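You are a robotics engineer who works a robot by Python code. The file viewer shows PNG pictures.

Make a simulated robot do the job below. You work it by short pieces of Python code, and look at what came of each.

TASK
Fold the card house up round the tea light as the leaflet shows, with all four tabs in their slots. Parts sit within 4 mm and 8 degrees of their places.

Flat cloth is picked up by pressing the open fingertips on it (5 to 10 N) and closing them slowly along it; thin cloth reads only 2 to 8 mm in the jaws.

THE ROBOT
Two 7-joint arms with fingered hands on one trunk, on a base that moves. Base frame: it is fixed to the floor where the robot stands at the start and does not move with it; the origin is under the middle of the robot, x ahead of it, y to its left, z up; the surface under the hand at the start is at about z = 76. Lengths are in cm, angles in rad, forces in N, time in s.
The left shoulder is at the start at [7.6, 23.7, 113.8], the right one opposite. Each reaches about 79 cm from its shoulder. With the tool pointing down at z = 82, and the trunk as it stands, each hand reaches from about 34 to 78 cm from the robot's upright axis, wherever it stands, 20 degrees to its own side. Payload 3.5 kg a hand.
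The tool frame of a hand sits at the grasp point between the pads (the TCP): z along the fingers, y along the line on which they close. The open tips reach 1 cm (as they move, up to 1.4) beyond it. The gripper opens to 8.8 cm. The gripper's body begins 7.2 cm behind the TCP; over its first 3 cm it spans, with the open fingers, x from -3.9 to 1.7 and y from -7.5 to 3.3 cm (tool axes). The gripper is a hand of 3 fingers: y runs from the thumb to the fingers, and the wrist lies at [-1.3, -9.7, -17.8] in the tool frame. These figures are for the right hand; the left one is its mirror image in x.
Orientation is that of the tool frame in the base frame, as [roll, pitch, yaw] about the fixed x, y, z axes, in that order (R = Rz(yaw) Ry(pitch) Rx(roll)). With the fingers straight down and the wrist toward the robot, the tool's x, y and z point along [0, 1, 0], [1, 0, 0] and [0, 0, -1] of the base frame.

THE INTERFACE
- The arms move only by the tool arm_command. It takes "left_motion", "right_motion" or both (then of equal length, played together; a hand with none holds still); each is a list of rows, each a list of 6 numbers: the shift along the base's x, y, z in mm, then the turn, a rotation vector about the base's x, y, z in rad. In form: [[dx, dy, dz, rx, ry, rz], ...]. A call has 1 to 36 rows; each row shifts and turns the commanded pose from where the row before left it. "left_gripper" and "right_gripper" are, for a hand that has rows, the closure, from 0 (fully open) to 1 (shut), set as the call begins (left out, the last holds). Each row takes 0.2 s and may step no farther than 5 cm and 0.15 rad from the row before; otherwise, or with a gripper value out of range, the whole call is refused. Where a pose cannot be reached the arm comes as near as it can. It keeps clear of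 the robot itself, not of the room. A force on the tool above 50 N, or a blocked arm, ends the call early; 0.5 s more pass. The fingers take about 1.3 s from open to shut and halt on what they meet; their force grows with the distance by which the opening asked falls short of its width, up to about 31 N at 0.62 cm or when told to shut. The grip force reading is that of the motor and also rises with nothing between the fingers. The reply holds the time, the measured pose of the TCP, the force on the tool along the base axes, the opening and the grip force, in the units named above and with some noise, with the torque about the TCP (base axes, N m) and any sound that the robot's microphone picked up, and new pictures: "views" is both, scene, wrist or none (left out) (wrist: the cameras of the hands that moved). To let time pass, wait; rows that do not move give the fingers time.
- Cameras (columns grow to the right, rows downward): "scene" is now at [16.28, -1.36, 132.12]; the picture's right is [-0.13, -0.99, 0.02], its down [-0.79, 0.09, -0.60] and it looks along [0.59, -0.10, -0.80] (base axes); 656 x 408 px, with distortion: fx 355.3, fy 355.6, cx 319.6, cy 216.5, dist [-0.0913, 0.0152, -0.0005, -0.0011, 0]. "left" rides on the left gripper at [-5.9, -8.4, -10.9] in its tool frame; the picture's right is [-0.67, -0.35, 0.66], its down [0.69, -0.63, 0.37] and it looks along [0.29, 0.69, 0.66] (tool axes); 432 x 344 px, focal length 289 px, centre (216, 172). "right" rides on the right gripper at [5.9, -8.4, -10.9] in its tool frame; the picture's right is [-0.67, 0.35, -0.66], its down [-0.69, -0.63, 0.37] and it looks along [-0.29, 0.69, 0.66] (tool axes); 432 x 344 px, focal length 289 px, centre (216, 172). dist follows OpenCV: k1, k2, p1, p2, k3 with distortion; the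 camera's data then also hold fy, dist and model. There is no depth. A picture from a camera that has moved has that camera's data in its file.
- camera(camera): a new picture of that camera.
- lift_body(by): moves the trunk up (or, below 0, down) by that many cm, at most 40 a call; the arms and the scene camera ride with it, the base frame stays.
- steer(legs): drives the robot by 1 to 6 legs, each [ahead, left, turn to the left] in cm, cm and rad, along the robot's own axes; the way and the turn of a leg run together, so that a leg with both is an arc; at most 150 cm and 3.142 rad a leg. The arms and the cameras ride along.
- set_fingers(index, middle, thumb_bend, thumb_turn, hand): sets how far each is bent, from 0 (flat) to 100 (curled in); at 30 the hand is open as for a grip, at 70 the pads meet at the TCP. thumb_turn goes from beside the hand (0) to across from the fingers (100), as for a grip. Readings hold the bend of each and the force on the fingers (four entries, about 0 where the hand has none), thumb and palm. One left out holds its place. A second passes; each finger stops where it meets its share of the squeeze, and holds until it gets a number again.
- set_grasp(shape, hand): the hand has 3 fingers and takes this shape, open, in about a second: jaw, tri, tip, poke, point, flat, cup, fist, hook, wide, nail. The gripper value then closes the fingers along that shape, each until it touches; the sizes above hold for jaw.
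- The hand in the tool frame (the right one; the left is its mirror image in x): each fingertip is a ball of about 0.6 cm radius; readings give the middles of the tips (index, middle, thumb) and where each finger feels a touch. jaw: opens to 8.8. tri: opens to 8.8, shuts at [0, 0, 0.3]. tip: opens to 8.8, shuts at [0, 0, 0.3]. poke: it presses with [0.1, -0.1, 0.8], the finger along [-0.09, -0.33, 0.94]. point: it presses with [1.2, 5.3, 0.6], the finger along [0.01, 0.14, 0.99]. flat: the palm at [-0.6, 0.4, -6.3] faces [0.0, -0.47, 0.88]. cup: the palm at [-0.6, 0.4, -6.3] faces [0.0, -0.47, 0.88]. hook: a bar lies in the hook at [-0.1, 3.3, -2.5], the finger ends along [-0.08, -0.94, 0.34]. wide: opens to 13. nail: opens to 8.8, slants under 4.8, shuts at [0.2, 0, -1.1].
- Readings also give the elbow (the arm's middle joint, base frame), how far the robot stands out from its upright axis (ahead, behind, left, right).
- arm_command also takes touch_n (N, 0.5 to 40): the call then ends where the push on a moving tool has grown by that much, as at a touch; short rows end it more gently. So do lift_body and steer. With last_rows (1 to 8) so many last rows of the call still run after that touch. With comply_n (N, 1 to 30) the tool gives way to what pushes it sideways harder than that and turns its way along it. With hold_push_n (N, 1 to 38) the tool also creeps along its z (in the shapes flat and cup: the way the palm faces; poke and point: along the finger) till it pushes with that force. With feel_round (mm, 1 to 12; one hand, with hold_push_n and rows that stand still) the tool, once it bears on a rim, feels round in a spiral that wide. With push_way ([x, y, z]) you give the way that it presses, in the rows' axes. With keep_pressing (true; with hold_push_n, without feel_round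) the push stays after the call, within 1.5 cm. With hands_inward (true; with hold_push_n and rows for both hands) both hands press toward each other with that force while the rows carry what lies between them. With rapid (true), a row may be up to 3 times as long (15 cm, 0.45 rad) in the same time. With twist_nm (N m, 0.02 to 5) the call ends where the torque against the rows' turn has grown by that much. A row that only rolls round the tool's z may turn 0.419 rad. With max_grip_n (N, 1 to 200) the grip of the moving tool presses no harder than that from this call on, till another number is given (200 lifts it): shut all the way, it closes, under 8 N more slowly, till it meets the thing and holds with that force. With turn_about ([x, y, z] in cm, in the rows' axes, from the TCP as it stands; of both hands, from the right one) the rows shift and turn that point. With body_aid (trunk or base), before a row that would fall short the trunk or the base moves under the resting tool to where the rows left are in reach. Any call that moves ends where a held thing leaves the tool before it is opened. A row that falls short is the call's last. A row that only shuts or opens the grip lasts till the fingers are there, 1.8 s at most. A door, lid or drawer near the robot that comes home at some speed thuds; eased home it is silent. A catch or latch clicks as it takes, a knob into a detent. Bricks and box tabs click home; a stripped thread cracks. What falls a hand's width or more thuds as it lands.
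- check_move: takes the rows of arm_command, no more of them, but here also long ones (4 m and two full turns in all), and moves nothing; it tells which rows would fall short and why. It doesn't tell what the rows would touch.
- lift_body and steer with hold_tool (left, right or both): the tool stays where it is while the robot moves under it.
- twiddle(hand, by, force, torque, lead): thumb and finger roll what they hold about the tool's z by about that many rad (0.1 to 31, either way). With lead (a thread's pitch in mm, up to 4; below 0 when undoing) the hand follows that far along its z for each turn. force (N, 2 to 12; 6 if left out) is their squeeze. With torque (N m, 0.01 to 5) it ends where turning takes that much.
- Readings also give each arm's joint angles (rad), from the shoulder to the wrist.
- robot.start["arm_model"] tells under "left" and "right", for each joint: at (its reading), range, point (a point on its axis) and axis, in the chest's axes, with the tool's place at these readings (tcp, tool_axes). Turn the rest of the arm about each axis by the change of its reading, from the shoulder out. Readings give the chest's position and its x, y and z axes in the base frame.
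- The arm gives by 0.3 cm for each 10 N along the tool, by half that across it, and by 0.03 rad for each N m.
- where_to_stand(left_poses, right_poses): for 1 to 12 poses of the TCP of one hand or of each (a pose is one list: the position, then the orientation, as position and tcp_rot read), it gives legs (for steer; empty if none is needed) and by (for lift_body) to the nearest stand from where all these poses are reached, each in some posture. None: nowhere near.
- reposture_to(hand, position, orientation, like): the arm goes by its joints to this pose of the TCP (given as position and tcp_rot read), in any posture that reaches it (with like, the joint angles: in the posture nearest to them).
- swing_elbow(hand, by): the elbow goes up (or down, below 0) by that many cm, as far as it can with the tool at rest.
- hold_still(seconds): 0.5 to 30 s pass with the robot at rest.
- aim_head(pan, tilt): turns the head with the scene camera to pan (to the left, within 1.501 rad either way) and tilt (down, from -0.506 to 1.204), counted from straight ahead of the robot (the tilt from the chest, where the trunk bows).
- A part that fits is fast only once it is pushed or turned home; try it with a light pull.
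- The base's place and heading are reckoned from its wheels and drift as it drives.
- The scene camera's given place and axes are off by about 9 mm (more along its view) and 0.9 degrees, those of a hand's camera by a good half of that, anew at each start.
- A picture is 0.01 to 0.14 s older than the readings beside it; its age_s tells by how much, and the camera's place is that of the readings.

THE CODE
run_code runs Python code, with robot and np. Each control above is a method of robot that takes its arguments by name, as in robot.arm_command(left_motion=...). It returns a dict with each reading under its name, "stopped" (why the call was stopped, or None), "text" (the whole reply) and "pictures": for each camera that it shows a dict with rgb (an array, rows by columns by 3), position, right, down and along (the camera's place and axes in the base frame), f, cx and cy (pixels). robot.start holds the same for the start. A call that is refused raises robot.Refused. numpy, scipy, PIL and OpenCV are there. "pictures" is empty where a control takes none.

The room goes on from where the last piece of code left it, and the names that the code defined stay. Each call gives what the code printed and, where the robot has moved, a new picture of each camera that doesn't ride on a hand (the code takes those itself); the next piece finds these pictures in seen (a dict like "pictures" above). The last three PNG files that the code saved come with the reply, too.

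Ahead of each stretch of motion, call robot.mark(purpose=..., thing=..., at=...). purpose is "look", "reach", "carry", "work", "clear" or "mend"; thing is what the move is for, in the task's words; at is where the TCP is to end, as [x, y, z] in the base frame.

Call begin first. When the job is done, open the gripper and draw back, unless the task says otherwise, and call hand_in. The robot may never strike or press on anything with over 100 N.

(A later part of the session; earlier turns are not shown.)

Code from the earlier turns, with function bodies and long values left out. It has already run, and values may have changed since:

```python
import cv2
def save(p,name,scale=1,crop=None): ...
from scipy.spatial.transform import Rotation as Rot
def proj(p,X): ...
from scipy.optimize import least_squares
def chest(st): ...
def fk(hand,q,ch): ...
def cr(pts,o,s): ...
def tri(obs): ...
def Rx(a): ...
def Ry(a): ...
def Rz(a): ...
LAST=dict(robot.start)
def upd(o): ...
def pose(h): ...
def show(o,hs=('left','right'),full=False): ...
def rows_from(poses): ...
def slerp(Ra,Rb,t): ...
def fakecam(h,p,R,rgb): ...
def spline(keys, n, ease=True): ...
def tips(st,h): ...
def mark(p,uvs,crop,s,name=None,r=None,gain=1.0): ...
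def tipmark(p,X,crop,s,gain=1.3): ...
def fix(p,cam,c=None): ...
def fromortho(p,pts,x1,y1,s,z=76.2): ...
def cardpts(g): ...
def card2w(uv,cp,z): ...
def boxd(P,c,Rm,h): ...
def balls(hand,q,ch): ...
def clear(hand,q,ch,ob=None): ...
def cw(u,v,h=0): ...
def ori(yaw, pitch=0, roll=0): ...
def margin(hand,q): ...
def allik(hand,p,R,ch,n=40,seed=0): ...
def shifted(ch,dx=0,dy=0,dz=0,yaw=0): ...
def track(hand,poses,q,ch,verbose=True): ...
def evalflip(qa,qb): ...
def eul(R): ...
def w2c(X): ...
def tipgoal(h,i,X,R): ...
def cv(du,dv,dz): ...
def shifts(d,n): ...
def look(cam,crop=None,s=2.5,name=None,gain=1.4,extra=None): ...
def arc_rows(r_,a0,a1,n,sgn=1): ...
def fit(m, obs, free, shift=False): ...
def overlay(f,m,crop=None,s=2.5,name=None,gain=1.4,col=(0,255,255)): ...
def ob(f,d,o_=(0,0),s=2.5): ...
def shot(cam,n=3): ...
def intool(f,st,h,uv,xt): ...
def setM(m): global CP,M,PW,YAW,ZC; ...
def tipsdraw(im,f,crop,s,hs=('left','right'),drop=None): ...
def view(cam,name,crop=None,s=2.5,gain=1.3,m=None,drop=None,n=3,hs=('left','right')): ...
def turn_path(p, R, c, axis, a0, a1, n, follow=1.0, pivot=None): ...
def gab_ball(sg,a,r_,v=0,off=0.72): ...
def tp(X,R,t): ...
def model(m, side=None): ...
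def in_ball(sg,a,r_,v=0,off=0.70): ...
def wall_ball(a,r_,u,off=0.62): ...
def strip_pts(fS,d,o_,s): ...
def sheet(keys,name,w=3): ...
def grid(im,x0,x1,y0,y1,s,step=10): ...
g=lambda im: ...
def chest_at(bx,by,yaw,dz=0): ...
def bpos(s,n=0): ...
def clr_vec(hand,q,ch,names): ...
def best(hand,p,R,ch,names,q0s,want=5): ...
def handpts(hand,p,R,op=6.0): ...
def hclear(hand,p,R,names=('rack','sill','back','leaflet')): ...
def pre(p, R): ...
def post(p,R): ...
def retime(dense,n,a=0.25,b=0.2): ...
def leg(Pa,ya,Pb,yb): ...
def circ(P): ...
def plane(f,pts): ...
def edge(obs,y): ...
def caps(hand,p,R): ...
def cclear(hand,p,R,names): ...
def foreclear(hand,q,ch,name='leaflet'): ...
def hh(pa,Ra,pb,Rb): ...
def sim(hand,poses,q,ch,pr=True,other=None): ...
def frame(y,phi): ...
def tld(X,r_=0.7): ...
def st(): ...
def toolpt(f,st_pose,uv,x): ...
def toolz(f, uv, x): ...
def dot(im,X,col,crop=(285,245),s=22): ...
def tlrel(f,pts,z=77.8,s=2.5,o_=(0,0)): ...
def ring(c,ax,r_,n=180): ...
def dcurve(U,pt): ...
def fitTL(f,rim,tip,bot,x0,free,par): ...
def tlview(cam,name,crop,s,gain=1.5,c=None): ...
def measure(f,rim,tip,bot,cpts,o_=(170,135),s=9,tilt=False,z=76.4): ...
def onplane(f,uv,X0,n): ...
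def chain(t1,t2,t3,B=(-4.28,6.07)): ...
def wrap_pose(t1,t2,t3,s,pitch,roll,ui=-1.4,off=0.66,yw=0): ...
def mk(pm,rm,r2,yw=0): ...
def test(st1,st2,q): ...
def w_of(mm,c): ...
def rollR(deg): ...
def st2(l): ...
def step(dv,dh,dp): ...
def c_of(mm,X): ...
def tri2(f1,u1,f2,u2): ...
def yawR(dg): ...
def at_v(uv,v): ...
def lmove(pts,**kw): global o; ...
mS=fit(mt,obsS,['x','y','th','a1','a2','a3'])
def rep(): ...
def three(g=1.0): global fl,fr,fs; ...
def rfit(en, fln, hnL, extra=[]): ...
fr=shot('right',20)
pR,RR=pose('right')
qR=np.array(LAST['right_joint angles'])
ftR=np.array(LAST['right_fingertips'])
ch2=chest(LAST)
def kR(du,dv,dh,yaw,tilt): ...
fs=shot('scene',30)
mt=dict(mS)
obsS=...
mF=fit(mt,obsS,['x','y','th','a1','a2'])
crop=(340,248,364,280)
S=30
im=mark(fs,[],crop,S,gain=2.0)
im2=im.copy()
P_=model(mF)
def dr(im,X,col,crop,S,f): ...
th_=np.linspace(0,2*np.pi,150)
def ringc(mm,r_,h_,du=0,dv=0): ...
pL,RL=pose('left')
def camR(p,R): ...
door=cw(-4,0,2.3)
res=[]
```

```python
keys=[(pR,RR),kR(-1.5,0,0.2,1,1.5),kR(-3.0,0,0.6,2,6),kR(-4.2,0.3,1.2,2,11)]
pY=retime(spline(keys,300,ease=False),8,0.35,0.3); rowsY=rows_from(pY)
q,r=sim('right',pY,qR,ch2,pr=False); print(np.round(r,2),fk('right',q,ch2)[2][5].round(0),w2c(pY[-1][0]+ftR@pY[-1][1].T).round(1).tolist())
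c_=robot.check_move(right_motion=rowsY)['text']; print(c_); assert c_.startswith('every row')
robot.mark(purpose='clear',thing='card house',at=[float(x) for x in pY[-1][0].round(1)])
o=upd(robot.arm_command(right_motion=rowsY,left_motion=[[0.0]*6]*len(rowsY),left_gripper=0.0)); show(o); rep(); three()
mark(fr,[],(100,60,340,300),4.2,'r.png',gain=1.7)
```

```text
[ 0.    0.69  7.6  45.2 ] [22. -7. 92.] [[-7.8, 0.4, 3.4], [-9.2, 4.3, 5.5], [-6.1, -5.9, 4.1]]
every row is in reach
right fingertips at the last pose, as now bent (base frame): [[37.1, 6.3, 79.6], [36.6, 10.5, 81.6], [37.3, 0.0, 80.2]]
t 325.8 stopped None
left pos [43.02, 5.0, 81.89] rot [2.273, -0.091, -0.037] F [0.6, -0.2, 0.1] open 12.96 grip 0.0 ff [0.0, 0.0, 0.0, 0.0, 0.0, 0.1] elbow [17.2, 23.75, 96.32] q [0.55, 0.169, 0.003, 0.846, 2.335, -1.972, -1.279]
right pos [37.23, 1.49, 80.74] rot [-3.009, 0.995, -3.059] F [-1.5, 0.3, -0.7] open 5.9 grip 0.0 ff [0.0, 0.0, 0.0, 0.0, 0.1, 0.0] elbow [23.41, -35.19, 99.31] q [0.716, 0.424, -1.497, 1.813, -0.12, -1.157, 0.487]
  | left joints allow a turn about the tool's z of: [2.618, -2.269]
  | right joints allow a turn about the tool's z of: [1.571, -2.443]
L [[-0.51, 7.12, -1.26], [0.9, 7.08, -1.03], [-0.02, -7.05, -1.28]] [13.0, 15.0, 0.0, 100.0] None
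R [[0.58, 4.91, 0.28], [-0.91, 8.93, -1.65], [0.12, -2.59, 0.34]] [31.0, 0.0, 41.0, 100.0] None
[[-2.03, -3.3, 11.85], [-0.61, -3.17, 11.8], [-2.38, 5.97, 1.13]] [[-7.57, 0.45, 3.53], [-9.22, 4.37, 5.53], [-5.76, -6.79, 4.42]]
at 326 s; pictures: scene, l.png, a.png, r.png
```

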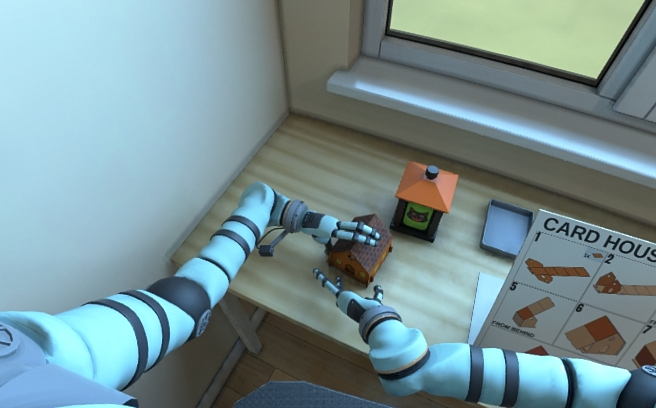

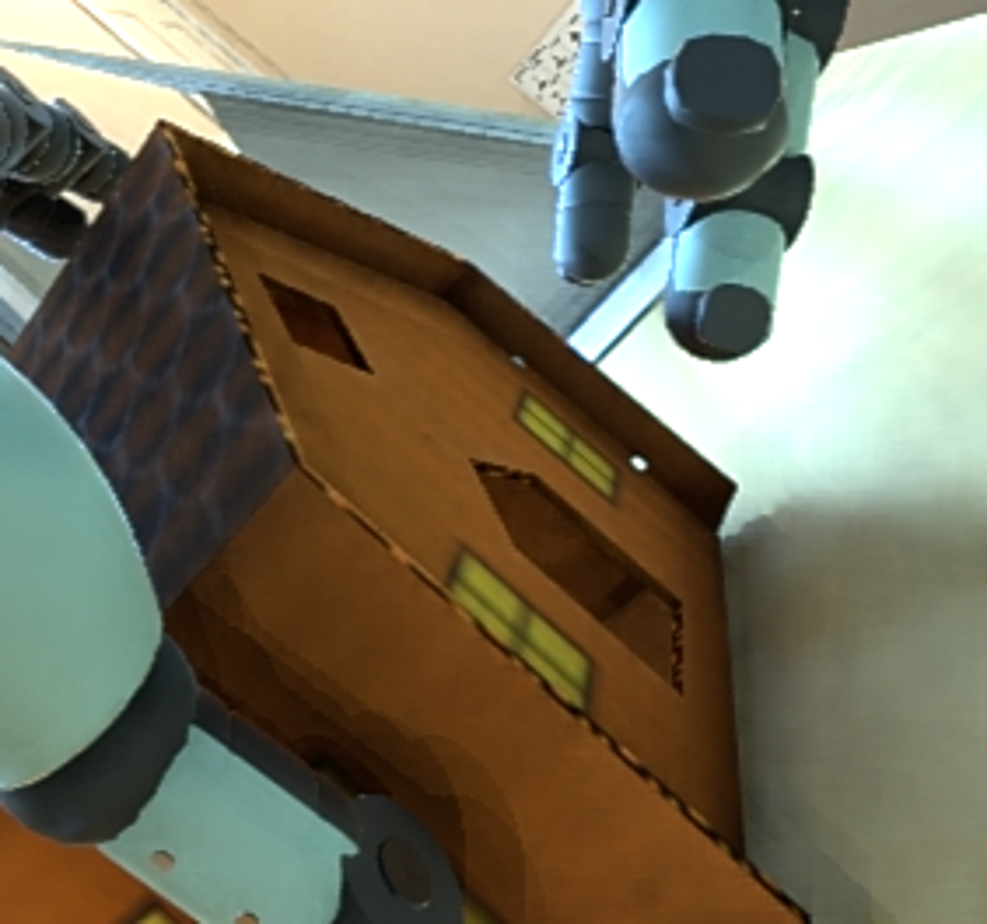

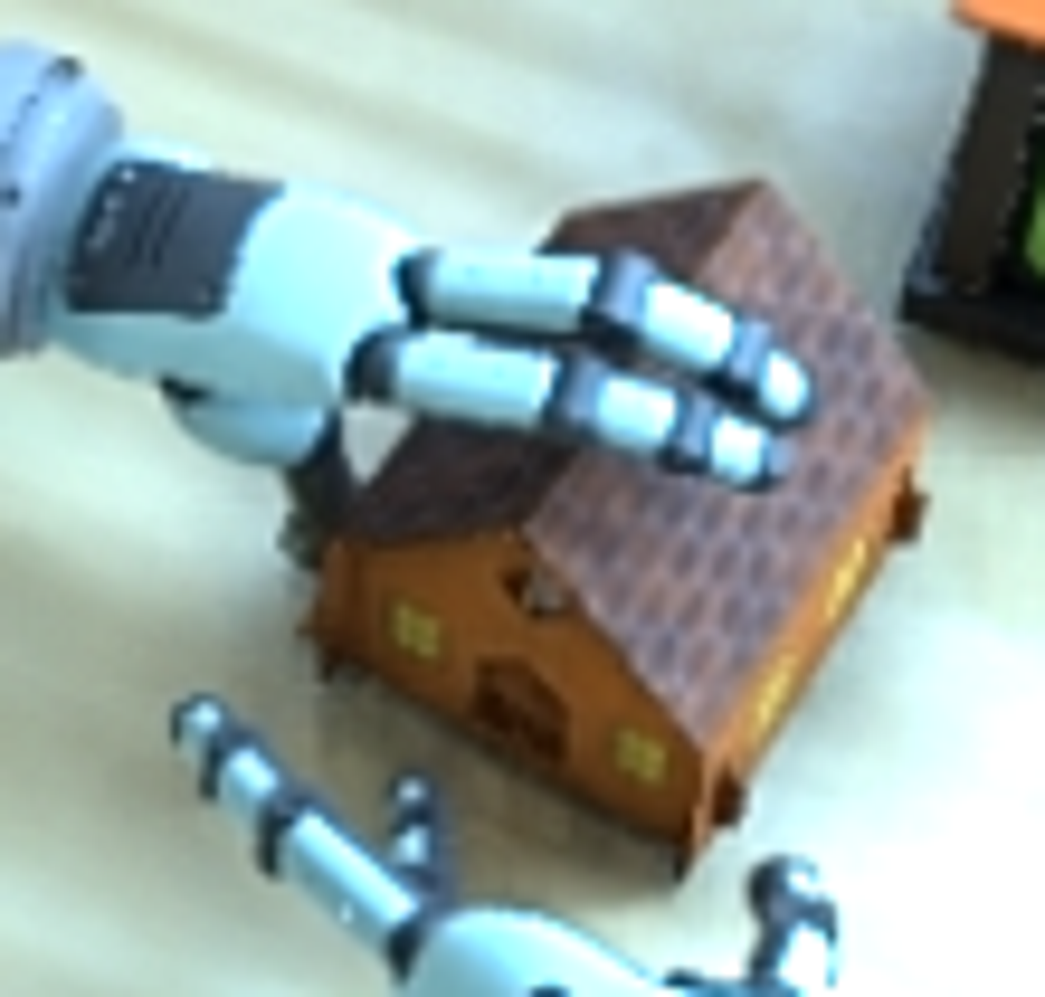

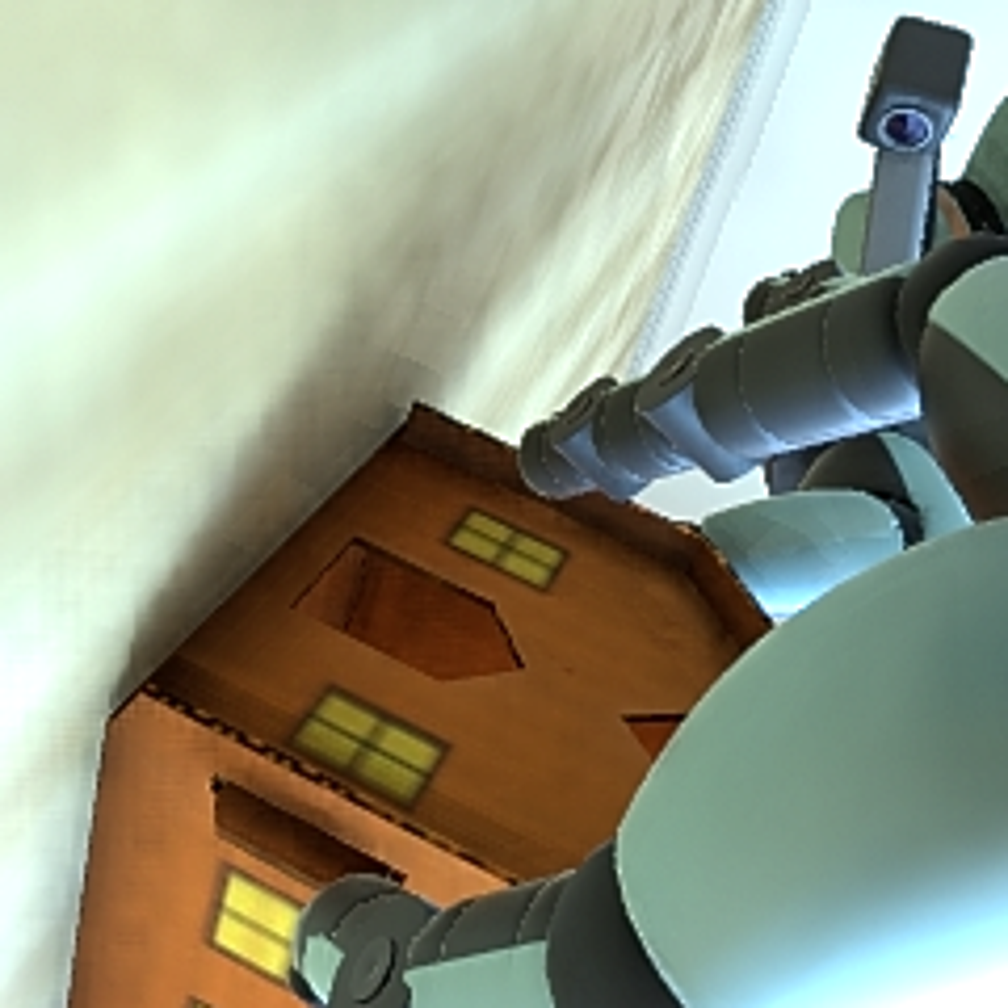

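```python
RR0=RR.copy(); pR1,RR1=pose('right'); qR=np.array(LAST['right_joint angles']); ftR=np.array(LAST['right_fingertips'])
pL,RL=pose('left'); qL=np.array(LAST['left_joint angles']); ftL=np.array(LAST['left_fingertips']); ch2=chest(LAST)
keysL=[(pL,RL),tp(cw(-2.4,7.2,3.6),RL,ftL[2]),tp(cw(-2.5,11.5,8.5),ori(-90,42,6),ftL[2]),tp(cw(-2.5,17.5,13),ori(-88,22,9),ftL[2]),tp(cw(-3,9.0,16),ori(-86,3,12),ftL[0])]
N=16
pLf=retime(spline(keysL,400,ease=False),N,0.35,0.3)
q,r=sim('left',pLf,qL,ch2,pr=False); print('left',np.round(r,2),fk('left',q,ch2)[2][3].round(0),cclear('left',*pLf[-1],['wall']))
def look(yaw,tilt,al,dist,el=25):
    R=Rz(yaw)@Rot.from_rotvec(cv(0,1,0)*np.radians(tilt)).as_matrix()@RR0; el=np.radians(el)
    c=door+cv(-np.cos(el)*np.cos(np.radians(al)),-np.cos(el)*np.sin(np.radians(al)),np.sin(el))*dist
    p=c-R@np.array([5.9,-8.4,-10.9]); _,rt,dn,alv=camR(p,R); d=door-c
    return p,R,(round(216+289*(d@rt)/(d@alv)),round(172+289*(d@dn)/(d@alv)))
for a in ((-16,18,16,20.5),(-14,20,18,20),(-18,22,14,20.5),(-12,16,20,20)):
    p,R,px=look(*a); P=[(pR1,RR1)]*5+retime(spline([(pR1,RR1),(p,R)],200,ease=False),N-4,0.35,0.35)[1:]
    q,r=sim('right',P,qR,ch2,pr=False); pts=fk('right',q,ch2)[2]
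    dl=min(np.linalg.norm(x-y) for (pa,Ra),(pb,Rb) in zip(P,pLf) for x in pa+ftR@Ra.T for y in [c for n,c,r_ in caps('left',pb,Rb)]+list(pb+ftL@Rb.T))
    print(a,px,np.round(r,2),pts[3].round(0),pts[5].round(0),q.round(2),w2c(p+ftR@R.T).round(0).tolist(),round(dl,1),robot.check_move(right_motion=rows_from(P),left_motion=rows_from(pLf))['text'][:90])
for p,R in pLf[:9]: print(w2c(p+ftL@R.T).round(1).tolist())
```

```text
left [ 0.    0.48 39.2   2.9 ] [14. 36. 99.] {'wall': (5.2, 'wrist')}
(-16, 18, 16, 20.5) (114, 257) [ 0.    0.46  8.8  34.7 ] [ 20. -25.  96.] [21.  4. 97.] [ 0.62  0.06 -1.28  1.68  0.07 -1.56  0.53] [[-9.0, 7.0, 7.0], [-9.0, 11.0, 9.0], [-9.0, -1.0, 8.0]] 7.6 every row is in reach
left fingertips at the last pose, as now bent (base frame): [[43.7, 
(-14, 20, 18, 20) (122, 263) [ 0.   0.5  8.8 35.4] [ 21. -26.  96.] [22.  3. 97.] [ 0.65  0.1  -1.29  1.68  0.11 -1.51  0.52] [[-9.0, 7.0, 7.0], [-9.0, 11.0, 9.0], [-9.0, -1.0, 7.0]] 7.6 every row is in reach
left fingertips at the last pose, as now bent (base frame): [[43.7, 
(-18, 22, 14, 20.5) (129, 269) [ 0.    0.45  8.8  34.3 ] [ 19. -24.  96.] [21.  4. 97.] [ 0.61  0.05 -1.26  1.65  0.1  -1.55  0.56] [[-9.0, 7.0, 7.0], [-8.0, 11.0, 9.0], [-9.0, -0.0, 7.0]] 7.6 every row is in reach
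left fingertips at the last pose, as now bent (base frame): [[43.7, 
(-12, 16, 20, 20) (107, 250) [ 0.    0.51  8.8  35.8 ] [ 21. -26.  96.] [21.  3. 97.] [ 0.65  0.11 -1.32  1.71  0.07 -1.51  0.5 ] [[-9.0, 7.0, 7.0], [-9.0, 11.0, 9.0], [-8.0, -1.0, 8.0]] 7.6 every row is in reach
left fingertips at the last pose, as now bent (base frame): [[43.7, 
[[-2.0, -3.3, 11.8], [-0.6, -3.2, 11.8], [-2.4, 6.0, 1.1]]
[[-2.0, -3.0, 12.4], [-0.6, -2.9, 12.4], [-2.4, 6.2, 1.7]]
[[-2.0, -2.6, 13.4], [-0.6, -2.5, 13.3], [-2.4, 6.7, 2.7]]
[[-2.0, -1.9, 14.5], [-0.6, -1.8, 14.5], [-2.4, 7.3, 3.8]]
[[-2.0, -1.1, 15.7], [-0.6, -1.0, 15.7], [-2.4, 8.3, 5.2]]
[[-1.8, -0.2, 16.9], [-0.4, -0.0, 16.9], [-2.5, 9.7, 6.8]]
[[-1.5, 0.7, 17.8], [-0.1, 0.9, 17.7], [-2.5, 11.2, 8.3]]
[[-1.2, 1.6, 18.2], [0.2, 1.9, 18.2], [-2.5, 12.7, 9.5]]
[[-0.8, 2.4, 18.5], [0.6, 2.7, 18.5], [-2.3, 14.2, 10.7]]
at 326 s; pictures: scene
```

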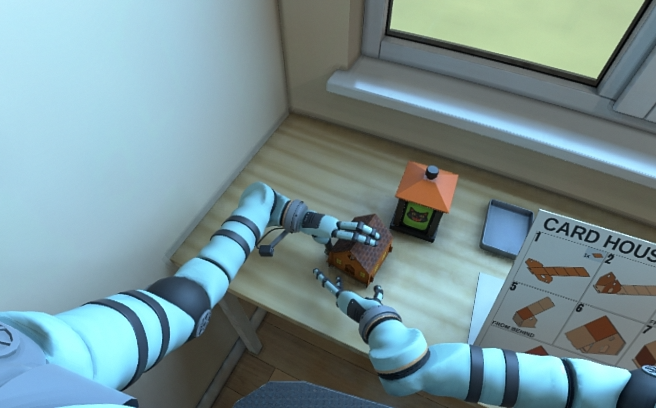

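```python
best=None
for endc,hd,pt,rl in (((-3,6.5,17),-86,8,12),((-3,6.5,17),-86,8,25),((-3,6.5,17),-75,10,25),((-2,6,17),-80,15,20),((-3,7,16),-70,8,20),((-1,6.5,16),-80,10,28)):
    Re=ori(hd,pt,rl)
    keysL=[(pL,RL),tp(cw(-2.4,7.2,3.6),RL,ftL[2]),tp(cw(-2.5,11.0,8.3),slerp(RL,Re,0.2),ftL[2]),tp(cw(*endc),Re,ftL[0])]
    P=retime(spline(keysL,400,ease=False),N,0.35,0.3)
    q,r=sim('left',P,qL,ch2,pr=False); print(endc,hd,pt,rl,np.round(r,2),fk('left',q,ch2)[2][3].round(0),cclear('left',*P[-1],['wall']),w2c(P[-1][0]+ftL@Re.T).round(0).tolist())
    if best is None or r[3]>best[0]+0.4: best=(r[3],P)
pLf=best[1]; print(best[0])
p,R,px=look(-16,18,16,20.5); PRk=[(pR1,RR1)]*5+retime(spline([(pR1,RR1),(p,R)],200,ease=False),N-4,0.35,0.35)[1:]
dl=min(np.linalg.norm(x-y) for (pa,Ra),(pb,Rb) in zip(PRk,pLf) for x in pa+ftR@Ra.T for y in [c for n,c,r_ in caps('left',pb,Rb)]+list(pb+ftL@Rb.T)); print(dl,min(hh(*a,*b) for a,b in zip(PRk,pLf)))
print(robot.check_move(right_motion=rows_from(PRk),left_motion=rows_from(pLf))['text'])
```

```text
(-3, 6.5, 17) -86 8 12 [ 0.    0.48 39.2   4.  ] [14. 34. 98.] {'wall': (6.4, 'wrist')} [[-3.0, 7.0, 17.0], [-2.0, 7.0, 17.0], [-6.0, 20.0, 15.0]]
(-3, 6.5, 17) -86 8 25 [ 0.    0.49 39.2   6.1 ] [11. 32. 96.] {'wall': (6.9, 'wrist')} [[-3.0, 7.0, 17.0], [-2.0, 7.0, 17.0], [-6.0, 20.0, 15.0]]
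(-3, 6.5, 17) -75 10 25 [ 0.    0.49 39.2   6.5 ] [ 8. 31. 94.] {'wall': (8.2, 'wrist')} [[-3.0, 6.0, 17.0], [-2.0, 7.0, 17.0], [-8.0, 19.0, 15.0]]
(-2, 6, 17) -80 15 20 [ 0.    0.48 39.2   5.7 ] [11. 31. 95.] {'wall': (6.4, 'wrist')} [[-2.0, 6.0, 17.0], [-1.0, 7.0, 17.0], [-6.0, 19.0, 14.0]]
(-3, 7, 16) -70 8 20 [ 0.    0.49 39.2   6.7 ] [ 8. 31. 95.] {'wall': (8.7, 'wrist')} [[-3.0, 7.0, 16.0], [-2.0, 8.0, 16.0], [-10.0, 19.0, 14.0]]
(-1, 6.5, 16) -80 10 28 [ 0.    0.49 39.2   6.3 ] [10. 30. 95.] {'wall': (7.7, 'wrist')} [[-1.0, 7.0, 16.0], [0.0, 7.0, 16.0], [-5.0, 20.0, 14.0]]
6.7
7.632292957192728 (9.4, 'knuck', 'knuck')
every row is in reach
left fingertips at the last pose, as now bent (base frame): [[43.2, 11.7, 92.3], [44.5, 12.1, 92.6], [39.5, 25.3, 90.6]]
right fingertips at the last pose, as now bent (base frame): [[37.7, 12.7, 83.4], [38.6, 16.8, 85.5], [35.6, 5.6, 84.1]]
at 326 s; pictures: scene
```

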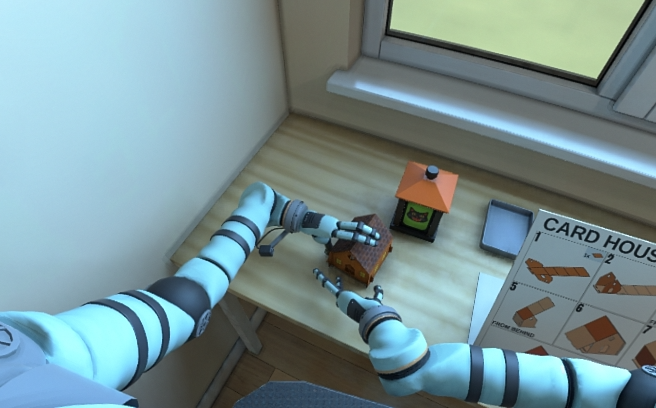

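```python
Re=ori(-70,8,20)
keysL=[(pL,RL),tp(cw(-2.4,7.2,3.6),RL,ftL[2]),tp(cw(-2.5,11.0,8.3),slerp(RL,Re,0.2),ftL[2]),tp(cw(-3,8,18),Re,ftL[0])]
pLf=retime(spline(keysL,400,ease=False),N,0.35,0.3)
q,r=sim('left',pLf,qL,ch2,pr=False); print(np.round(r,2)); assert r[3]>4.5 and r[1]>0.2
robot.mark(purpose='clear',thing='card house',at=[float(x) for x in pLf[-1][0].round(1)])
o=upd(robot.arm_command(right_motion=rows_from(PRk),left_motion=rows_from(pLf))); show(o); rep()
fl=shot('left',10); fs=shot('scene',6); fr=shot('right',20)
mark(fl,[],(0,0,432,344),2.3,'l.png',gain=1.7); mark(fs,[],(280,180,420,320),7,'a.png',gain=1.5); mark(fr,[],(0,0,432,344),2.3,'r.png',gain=1.7)
```

```text
[ 0.    0.49 39.2   6.  ]
t 330.2 stopped None
left pos [42.11, 19.51, 92.43] rot [3.0, -0.346, 0.348] F [0.2, 0.4, 0.3] open 12.96 grip 0.1 ff [0.0, 0.1, 0.0, 0.0, 0.0, 0.0] elbow [8.36, 32.8, 95.68] q [0.246, 0.471, 0.031, 1.99, 1.573, -1.705, -0.538]
right pos [36.4, 8.08, 84.33] rot [-3.052, 0.883, 2.876] F [-0.1, 0.4, -0.3] open 6.32 grip 0.0 ff [0.0, 0.0, 0.0, 0.0, 0.0, 0.0] elbow [19.61, -25.0, 95.89] q [0.621, 0.059, -1.29, 1.667, 0.059, -1.562, 0.534]
  | left joints allow a turn about the tool's z of: [4.014, -1.222]
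  | right joints allow a turn about the tool's z of: [0.698, -1.92]
L [[-0.51, 7.12, -1.26], [0.9, 7.08, -1.03], [-0.02, -7.05, -1.28]] [13.0, 15.0, 0.0, 100.0] None
R [[0.58, 4.91, 0.28], [-0.91, 8.93, -1.65], [0.05, -2.92, 0.33]] [31.0, 0.0, 37.0, 100.0] None
[[-3.2, 7.95, 18.16], [-2.03, 8.73, 18.41], [-9.96, 20.3, 16.46]] [[-8.5, 6.79, 7.21], [-8.63, 10.97, 9.35], [-8.91, -1.0, 8.03]]
at 330 s; pictures: scene, l.png, a.png, r.png
```

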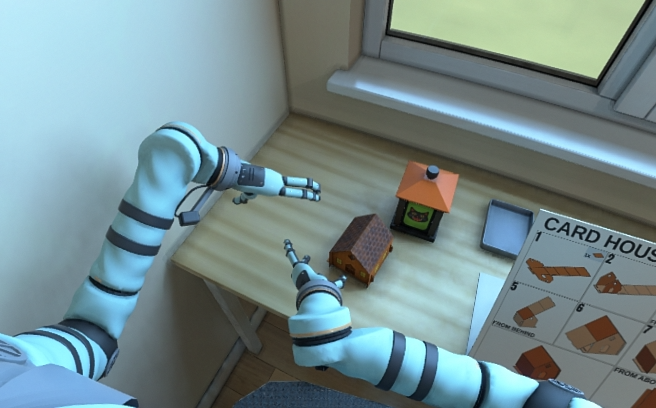

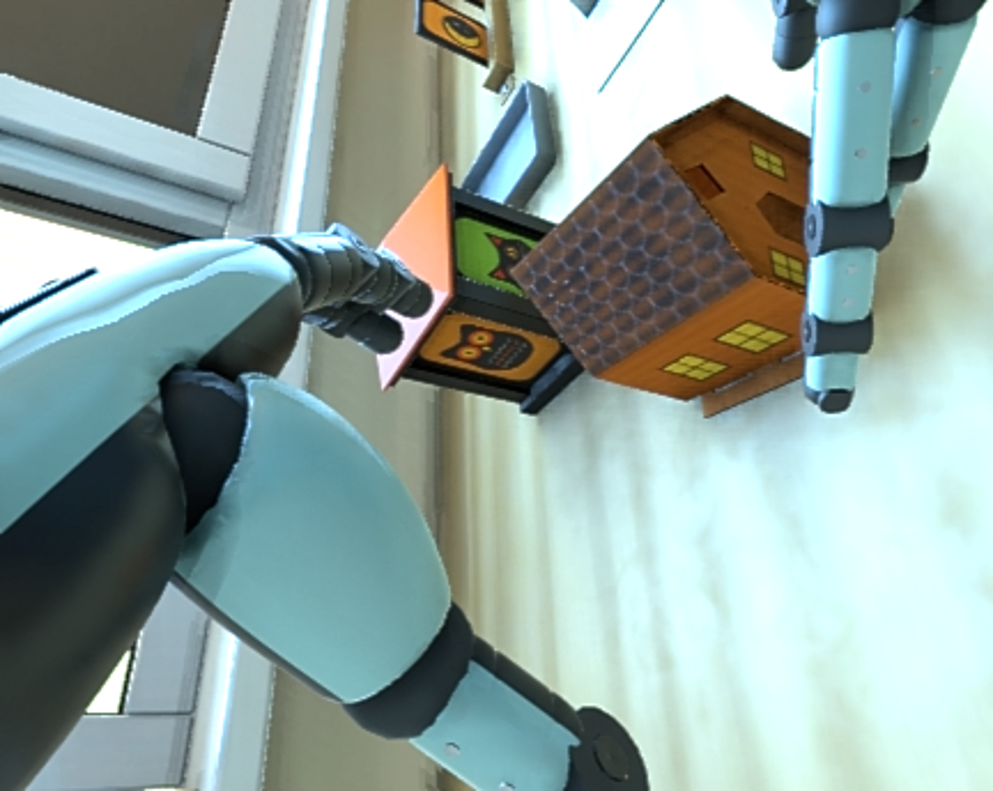

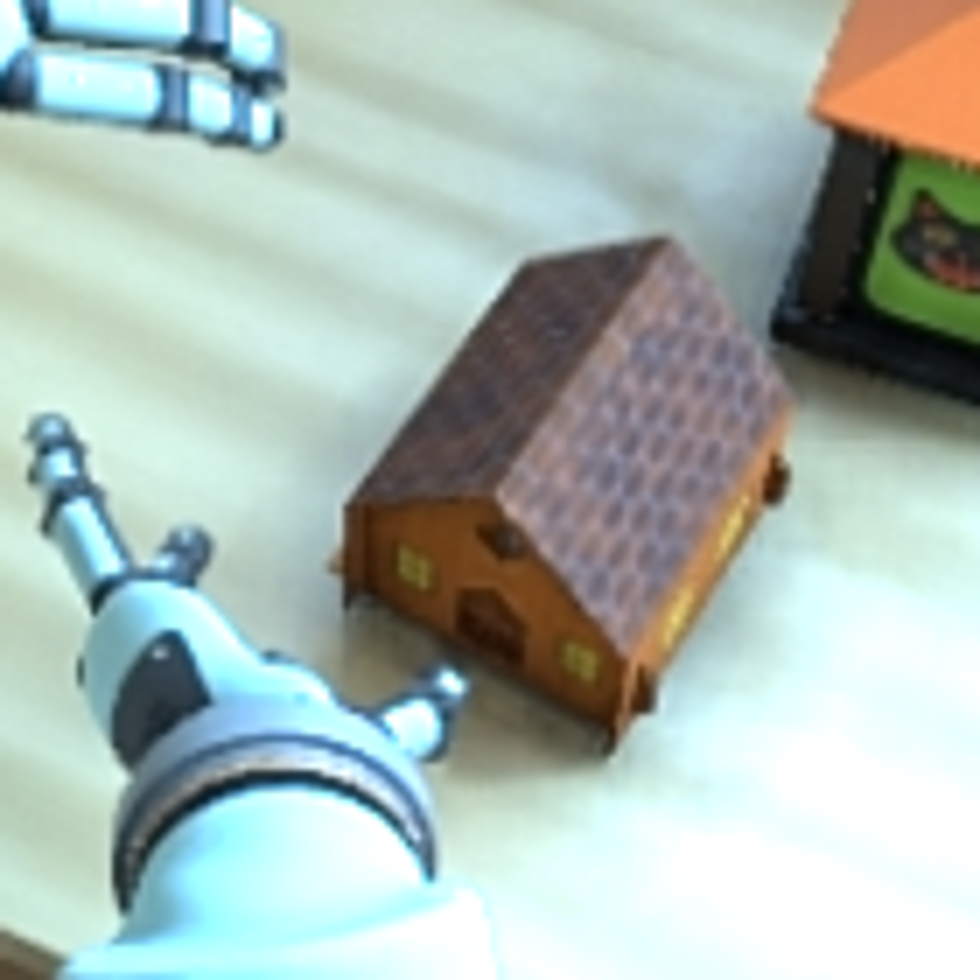

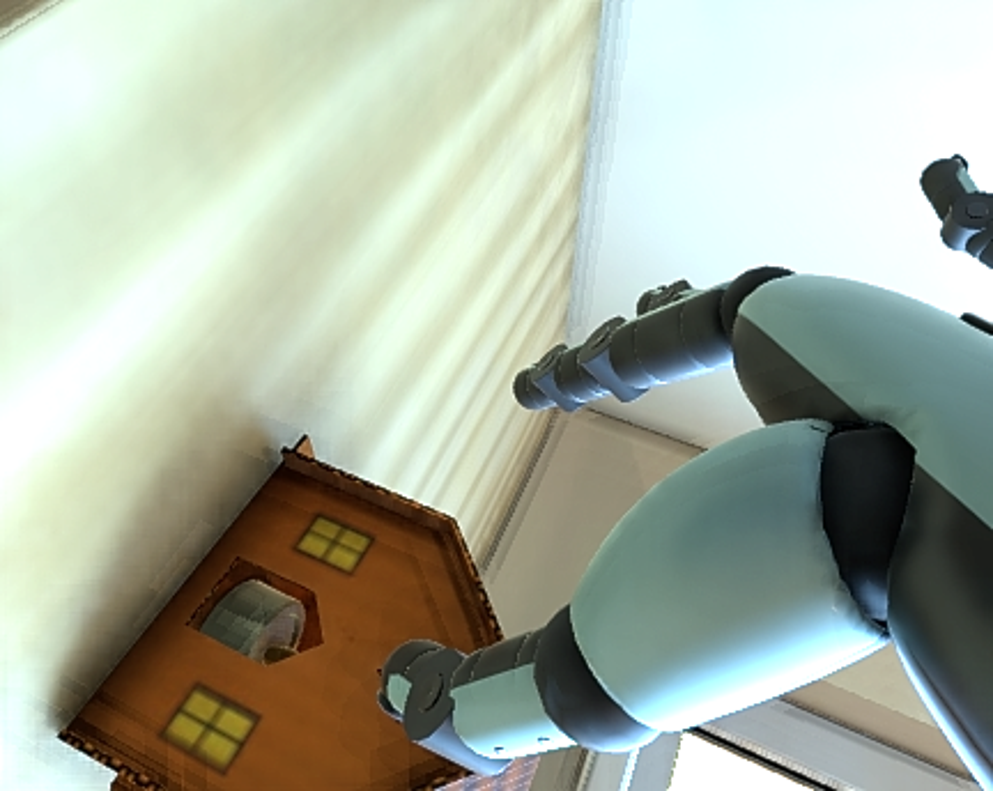

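```python
fr=shot('right',40)
mark(fr,[],(72,233,152,298),14,'r.png',gain=3.0)
mark(fr,[],(15,180,225,344),5,'b.png',gain=2.2)
mark(fl,[],(285,125,365,195),12,'l.png',gain=1.9)
```

```text
at 330 s; pictures: r.png, b.png, l.png
```

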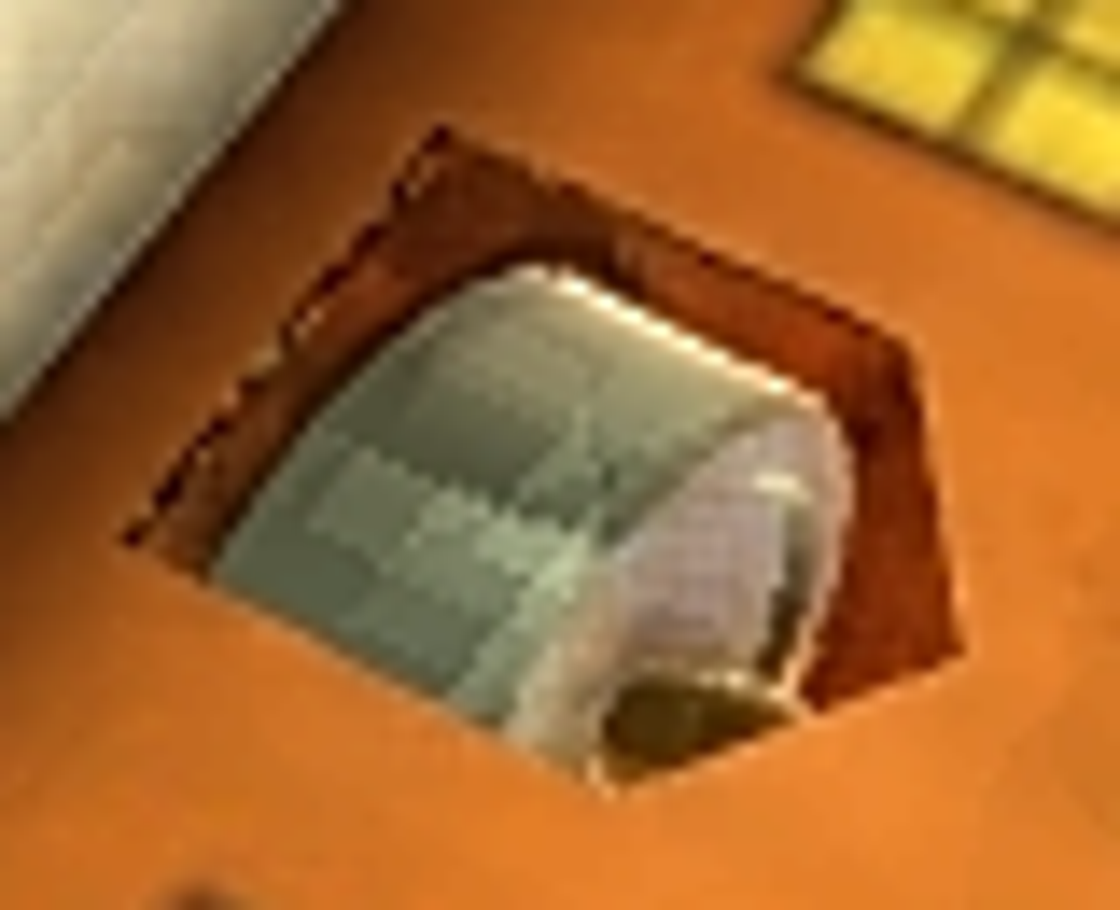

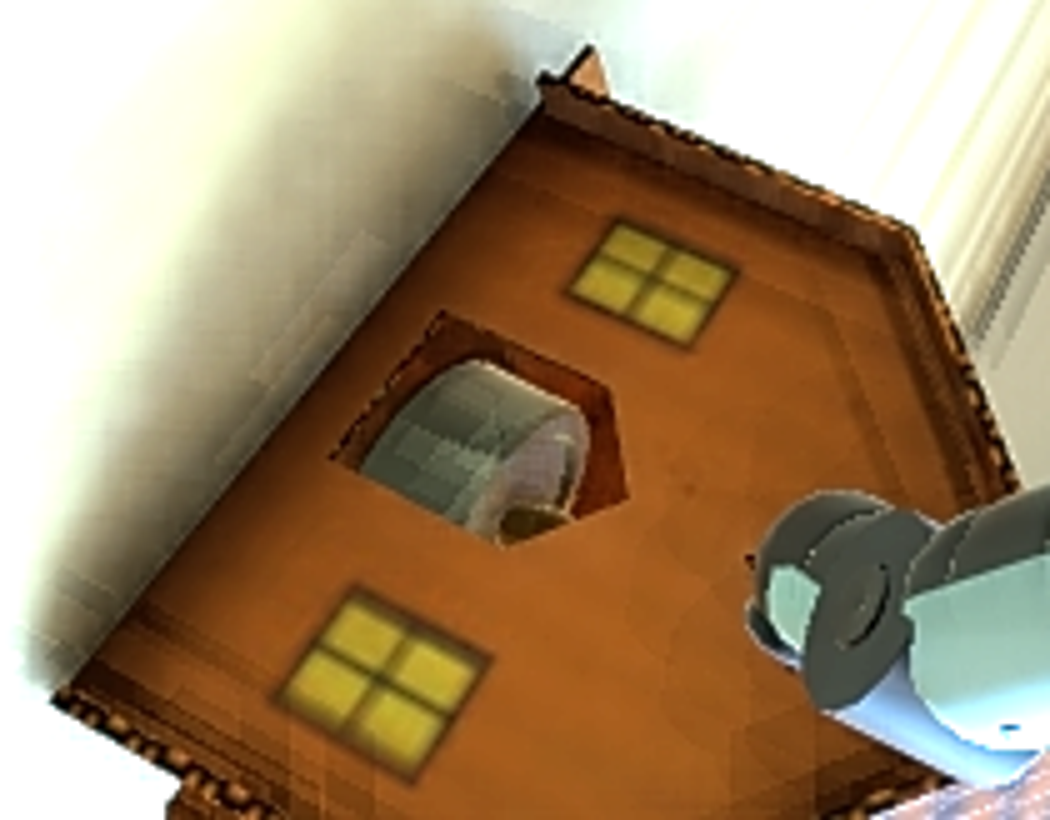

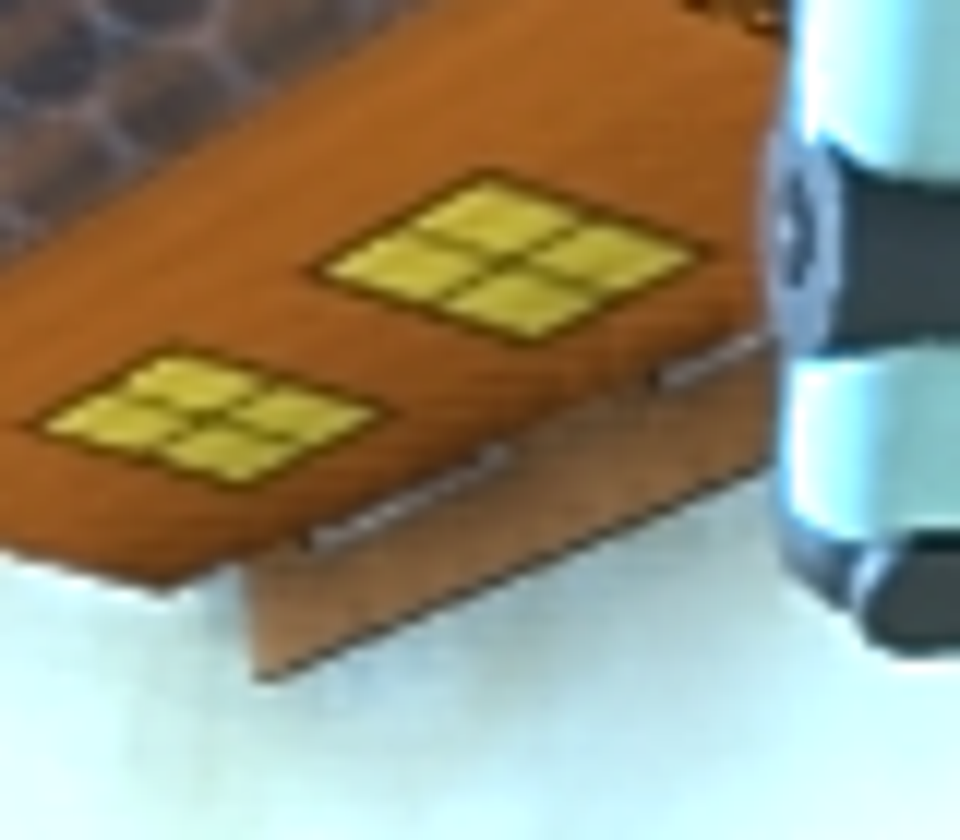

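```python
O1=(72,233); O2=(15,180)
dpx=cr([(442,122),(117,543),(617,797),(968,655),(918,342)],O1,14)
hpx=cr([(915,228),(540,78),(593,45),(52,698)],O2,5)     # eave corner, last wall foot, flap corner, side wall foot
hinge=cr([(540,105),(380,288),(250,450),(85,660)],O2,5)
win=cr([(617,215),(562,290),(697,350),(742,268),(352,588),(272,700),(413,785),(495,657)],O2,5)
bot=cr([(212,577),(268,492),(338,402),(420,320),(480,278)],O1,14); side=cr([(560,270),(680,330),(790,385)],O1,14)
rim=cr([(838,425),(856,480),(836,590),(806,690),(507,735),(562,617),(640,510),(720,440)],O1,14)
th_=np.linspace(0,2*np.pi,721)
def solve(free_dims=False):
    def g(x):
        mm=dict(x=x[0],y=x[1],z=x[2],th=x[3],rx=x[4],ry=x[5]); Rh=Rz(x[3])@Rx(x[4])@Ry(x[5]); W=lambda c:np.atleast_2d(np.array(c,float))@Rh.T+x[:3]
        w,h0,h1,h2,tu,tv,wv0,wv1,wh0,wh1=x[6:16]; H,r_=(x[16],x[17]) if free_dims else (1.75,1.765)
        e=[(proj(fr,W([[-4.08,w,h0],[-4.08,-w,h0],[-4.08,-w,h1],[-4.08,0,h2],[-4.08,w,h1]]))-dpx).ravel()*1.5,
           (proj(fr,W([[-4.85,4.42,6.05],[-4.85,4.42,0.05],[-4.0,5.61,-0.05],[-4.85,-4.38,0.3]]))-hpx).ravel()*np.array([.5,.5,.7,.7,.7,.7,.3,.3]),
           (proj(fr,W([[-4.08,s*v_,h_] for s,vs in ((1,(wv1,wv0)),(-1,(wv0,wv1))) for v_,h_ in ((vs[0],wh0),(vs[1],wh0),(vs[1],wh1),(vs[0],wh1))]))-win).ravel()]
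        Hh=proj(fr,W(np.c_[np.full(200,-4.08),np.linspace(-4.3,4.3,200),np.full(200,-0.1)])); e.append([dcurve(Hh,p) for p in hinge])
        B=proj(fr,W(np.c_[tu+r_*np.cos(th_),tv+r_*np.sin(th_),0*th_])); T=proj(fr,W(np.c_[tu+r_*np.cos(th_),tv+r_*np.sin(th_),H+0*th_]))
        e+=[[dcurve(B,p) for p in bot],[dcurve(T,p) for p in rim]]
        cc=(fr['position']-x[:3])@Rh; a=np.arctan2(cc[1]-tv,cc[0]-tu)-np.arccos(r_/np.hypot(cc[0]-tu,cc[1]-tv))
        Sd=proj(fr,W(np.c_[np.full(60,tu+r_*np.cos(a)),np.full(60,tv+r_*np.sin(a)),np.linspace(-0.3,2,60)])); e.append([dcurve(Sd,p) for p in side])
        e.append([0.7*x[4],0.7*x[5],0.3*(x[3]+13)])
        return np.concatenate([np.ravel(k) for k in e])
    x0=[44.5,4.1,76.25,-13.4,0,0,1.1,0.95,3.5,4.33,0,0,2.0,3.3,2.2,3.7]+([1.75,1.765] if free_dims else [])
    s_=least_squares(g,x0); J=s_.jac; sd=np.sqrt(np.diag(np.linalg.pinv(J.T@J)))*max(0.5,np.sqrt((s_.fun**2).mean()))
    print(s_.x.round(2),'tea light',s_.x[10:12].round(2),'+-',sd[10:12].round(2),'rms',np.sqrt((s_.fun**2).mean()).round(2),np.abs(s_.fun).max().round(1)); return s_.x
x=solve(); x2=solve(True)
Rh=Rz(x[3])@Rx(x[4])@Ry(x[5]); im=mark(fr,[],(72,233,152,298),14,gain=3.0)
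for r_,h_,c_,col in ((1.765,0,x[10:12],(0,255,0)),(1.765,1.75,x[10:12],(0,255,0)),(1.98,0,(0,0),(0,255,255))):
    dr(im,np.c_[c_[0]+r_*np.cos(th_[::4]),c_[1]+r_*np.sin(th_[::4]),h_+0*th_[::4]]@Rh.T+x[:3],col,(72,233),14,fr)
save(im,'r.png')
```

```text
[ 44.38   4.18  76.2  -14.8   -0.28   0.83   1.1    0.76   3.35   4.33  -0.1    0.09   2.08   3.41   2.     3.96] tea light [-0.1   0.09] +- [0.08 0.06] rms 0.67 1.3
[ 44.29   4.17  76.29 -14.86  -0.27   0.34   1.09   0.76   3.34   4.32  -0.18   0.15   2.07   3.39   2.     3.95   1.71   1.7 ] tea light [-0.18  0.15] +- [0.15 0.07] rms 0.65 1.3
at 330 s; pictures: r.png
```

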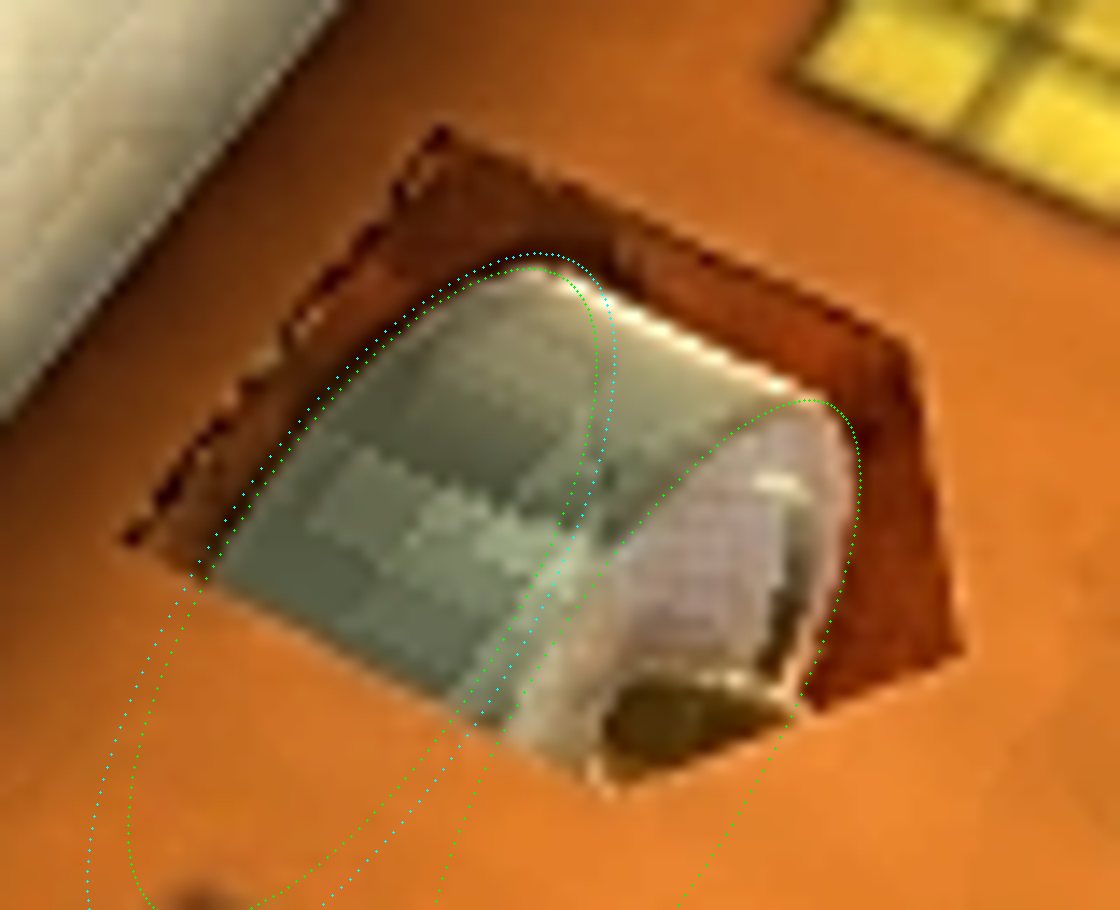

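```python
pR2,RR2=pose('right'); qR=np.array(LAST['right_joint angles']); ftR=np.array(LAST['right_fingertips']); ch2=chest(LAST)
PW_=np.array(list(model(mF).values())); fo=np.array([[0.5,4.9,0.2],[-0.9,5,0.3],[0,-5,0.1],[-0.91,8.93,-1.65]])
cands=[]
for pe,yaw,tilt in (((35,-3,95),0,18),((35,-2,96),5,18),((34,-4,94),8,22),((36,0,97),0,10),((35,-6,95),5,15)):
    Re=Rz(yaw)@Rot.from_rotvec(cv(0,1,0)*np.radians(tilt)).as_matrix()@RR0
    P=retime(spline([(pR2,RR2),(0.5*(pR2+pe)+[-0.8,0,0.5],slerp(RR2,Re,0.5)),(np.array(pe,float),Re)],200,ease=False),11,0.35,0.35)
    q,r=sim('right',P,qR,ch2,pr=False); pts=fk('right',q,ch2)[2]
    T=np.array([w2c(p+fo@R.T) for p,R in P]); dmin=np.linalg.norm(np.maximum(np.abs(T-[0,0,5.3])-[4.85,4.5,5.3],0),axis=2).min(1)
    print(pe,yaw,tilt,np.round(r,2),pts[3].round(0),pts[5].round(0),cclear('right',*P[-1],['leaflet']),dmin.round(1),robot.check_move(right_motion=rows_from(P))['text'][:22]); cands.append(P)
```

```text
(35, -3, 95) 0 18 [ 0.    0.16 10.8  34.6 ] [ 23. -39. 100.] [ 21. -11. 108.] {'leaflet': (16.7, 'base')} [3.6 3.4 3.3 3.3 3.7 4.4 5.2 5.9 6.7 7.4 8.  8.3] every row is in reach

(35, -2, 96) 5 18 [ 0.    0.15 10.2  34.6 ] [ 24. -39. 102.] [ 22. -11. 109.] {'leaflet': (17.2, 'flange')} [3.6 3.5 3.4 3.4 4.  4.9 5.8 6.7 7.6 8.5 9.1 9.5] every row is in reach

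(34, -4, 94) 8 22 [ 0.    0.13 10.6  34.6 ] [ 24. -42. 104.] [ 23. -14. 108.] {'leaflet': (15.2, 'flange')} [3.6 3.4 3.3 3.5 4.  4.7 5.4 6.2 7.  7.6 8.1 8.4] every row is in reach

(36, 0, 97) 0 10 [ 0.    0.22  9.9  34.6 ] [ 24. -35. 100.] [ 21.  -8. 108.] {'leaflet': (18.8, 'cam')} [3.6 3.5 3.4 3.3 3.8 4.8 5.7 6.7 7.7 8.7 9.4 9.9] every row is in reach

(35, -6, 95) 5 15 [ 0.    0.08 10.8  34.6 ] [ 23. -44. 104.] [ 22. -15. 108.] {'leaflet': (14.3, 'base')} [3.6 3.4 3.1 3.2 3.6 4.4 5.1 5.8 6.5 7.4 8.1 8.7] every row is in reach
at 330 s; pictures: scene
```

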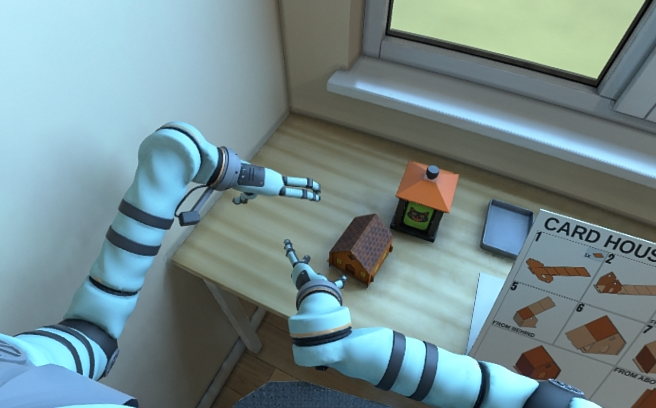

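```python
pe=np.array([37,-3.5,99.5]); Re=Rz(5)@Rot.from_rotvec(cv(0,1,0)*np.radians(12)).as_matrix()@RR0
P=retime(spline([(pR2,RR2),(0.5*(pR2+pe)+[-1.6,1.0,0.8],slerp(RR2,Re,0.5)),(pe,Re)],200,ease=False),12,0.35,0.35)
q,r=sim('right',P,qR,ch2,pr=False); T=np.array([w2c(p+fo@R.T) for p,R in P]); dmin=np.linalg.norm(np.maximum(np.abs(T-[0,0,5.3])-[4.85,4.5,5.3],0),axis=2).min(1)
c_=robot.check_move(right_motion=rows_from(P))['text']; print(np.round(r,2),dmin.round(1),c_[:25],min(hh(*a,*pose('left')) for a in P))
assert c_.startswith('every row') and r[2]>6 and dmin.min()>3 and r[1]>0.12
robot.mark(purpose='clear',thing='card house',at=[float(x) for x in pe])
o=upd(robot.arm_command(right_motion=rows_from(P),right_gripper=0.0)); show(o); print(LAST['right_fingertips'],LAST['right_bend'])
fl0=fl; fl=shot('left',10); fs=shot('scene',4); fr=shot('right',6)
mark(fl,[],(205,25,400,200),5,'l.png',gain=1.7); mark(fr,[],(0,0,432,344),2.2,'r.png',gain=1.5)
```

```text
[ 0.   0.1 10.  34.6] [ 3.6  3.5  3.5  3.6  4.4  5.7  6.8  7.8  8.9 10.  10.9 11.6 12. ] every row is in reach
rig (11.0, 'knuck', 'knuck')
Traceback (most recent call last):
  File "code232", line 6, in <module>
    assert c_.startswith('every row') and r[2]>6 and dmin.min()>3 and r[1]>0.12
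           ^^^^^^^^^^^^^^^^^^^^^^^^^^^^^^^^^^^^^^^^^^^^^^^^^^^^^^^^^^^^^^^^^^^^
AssertionError
at 330 s; pictures: scene
```

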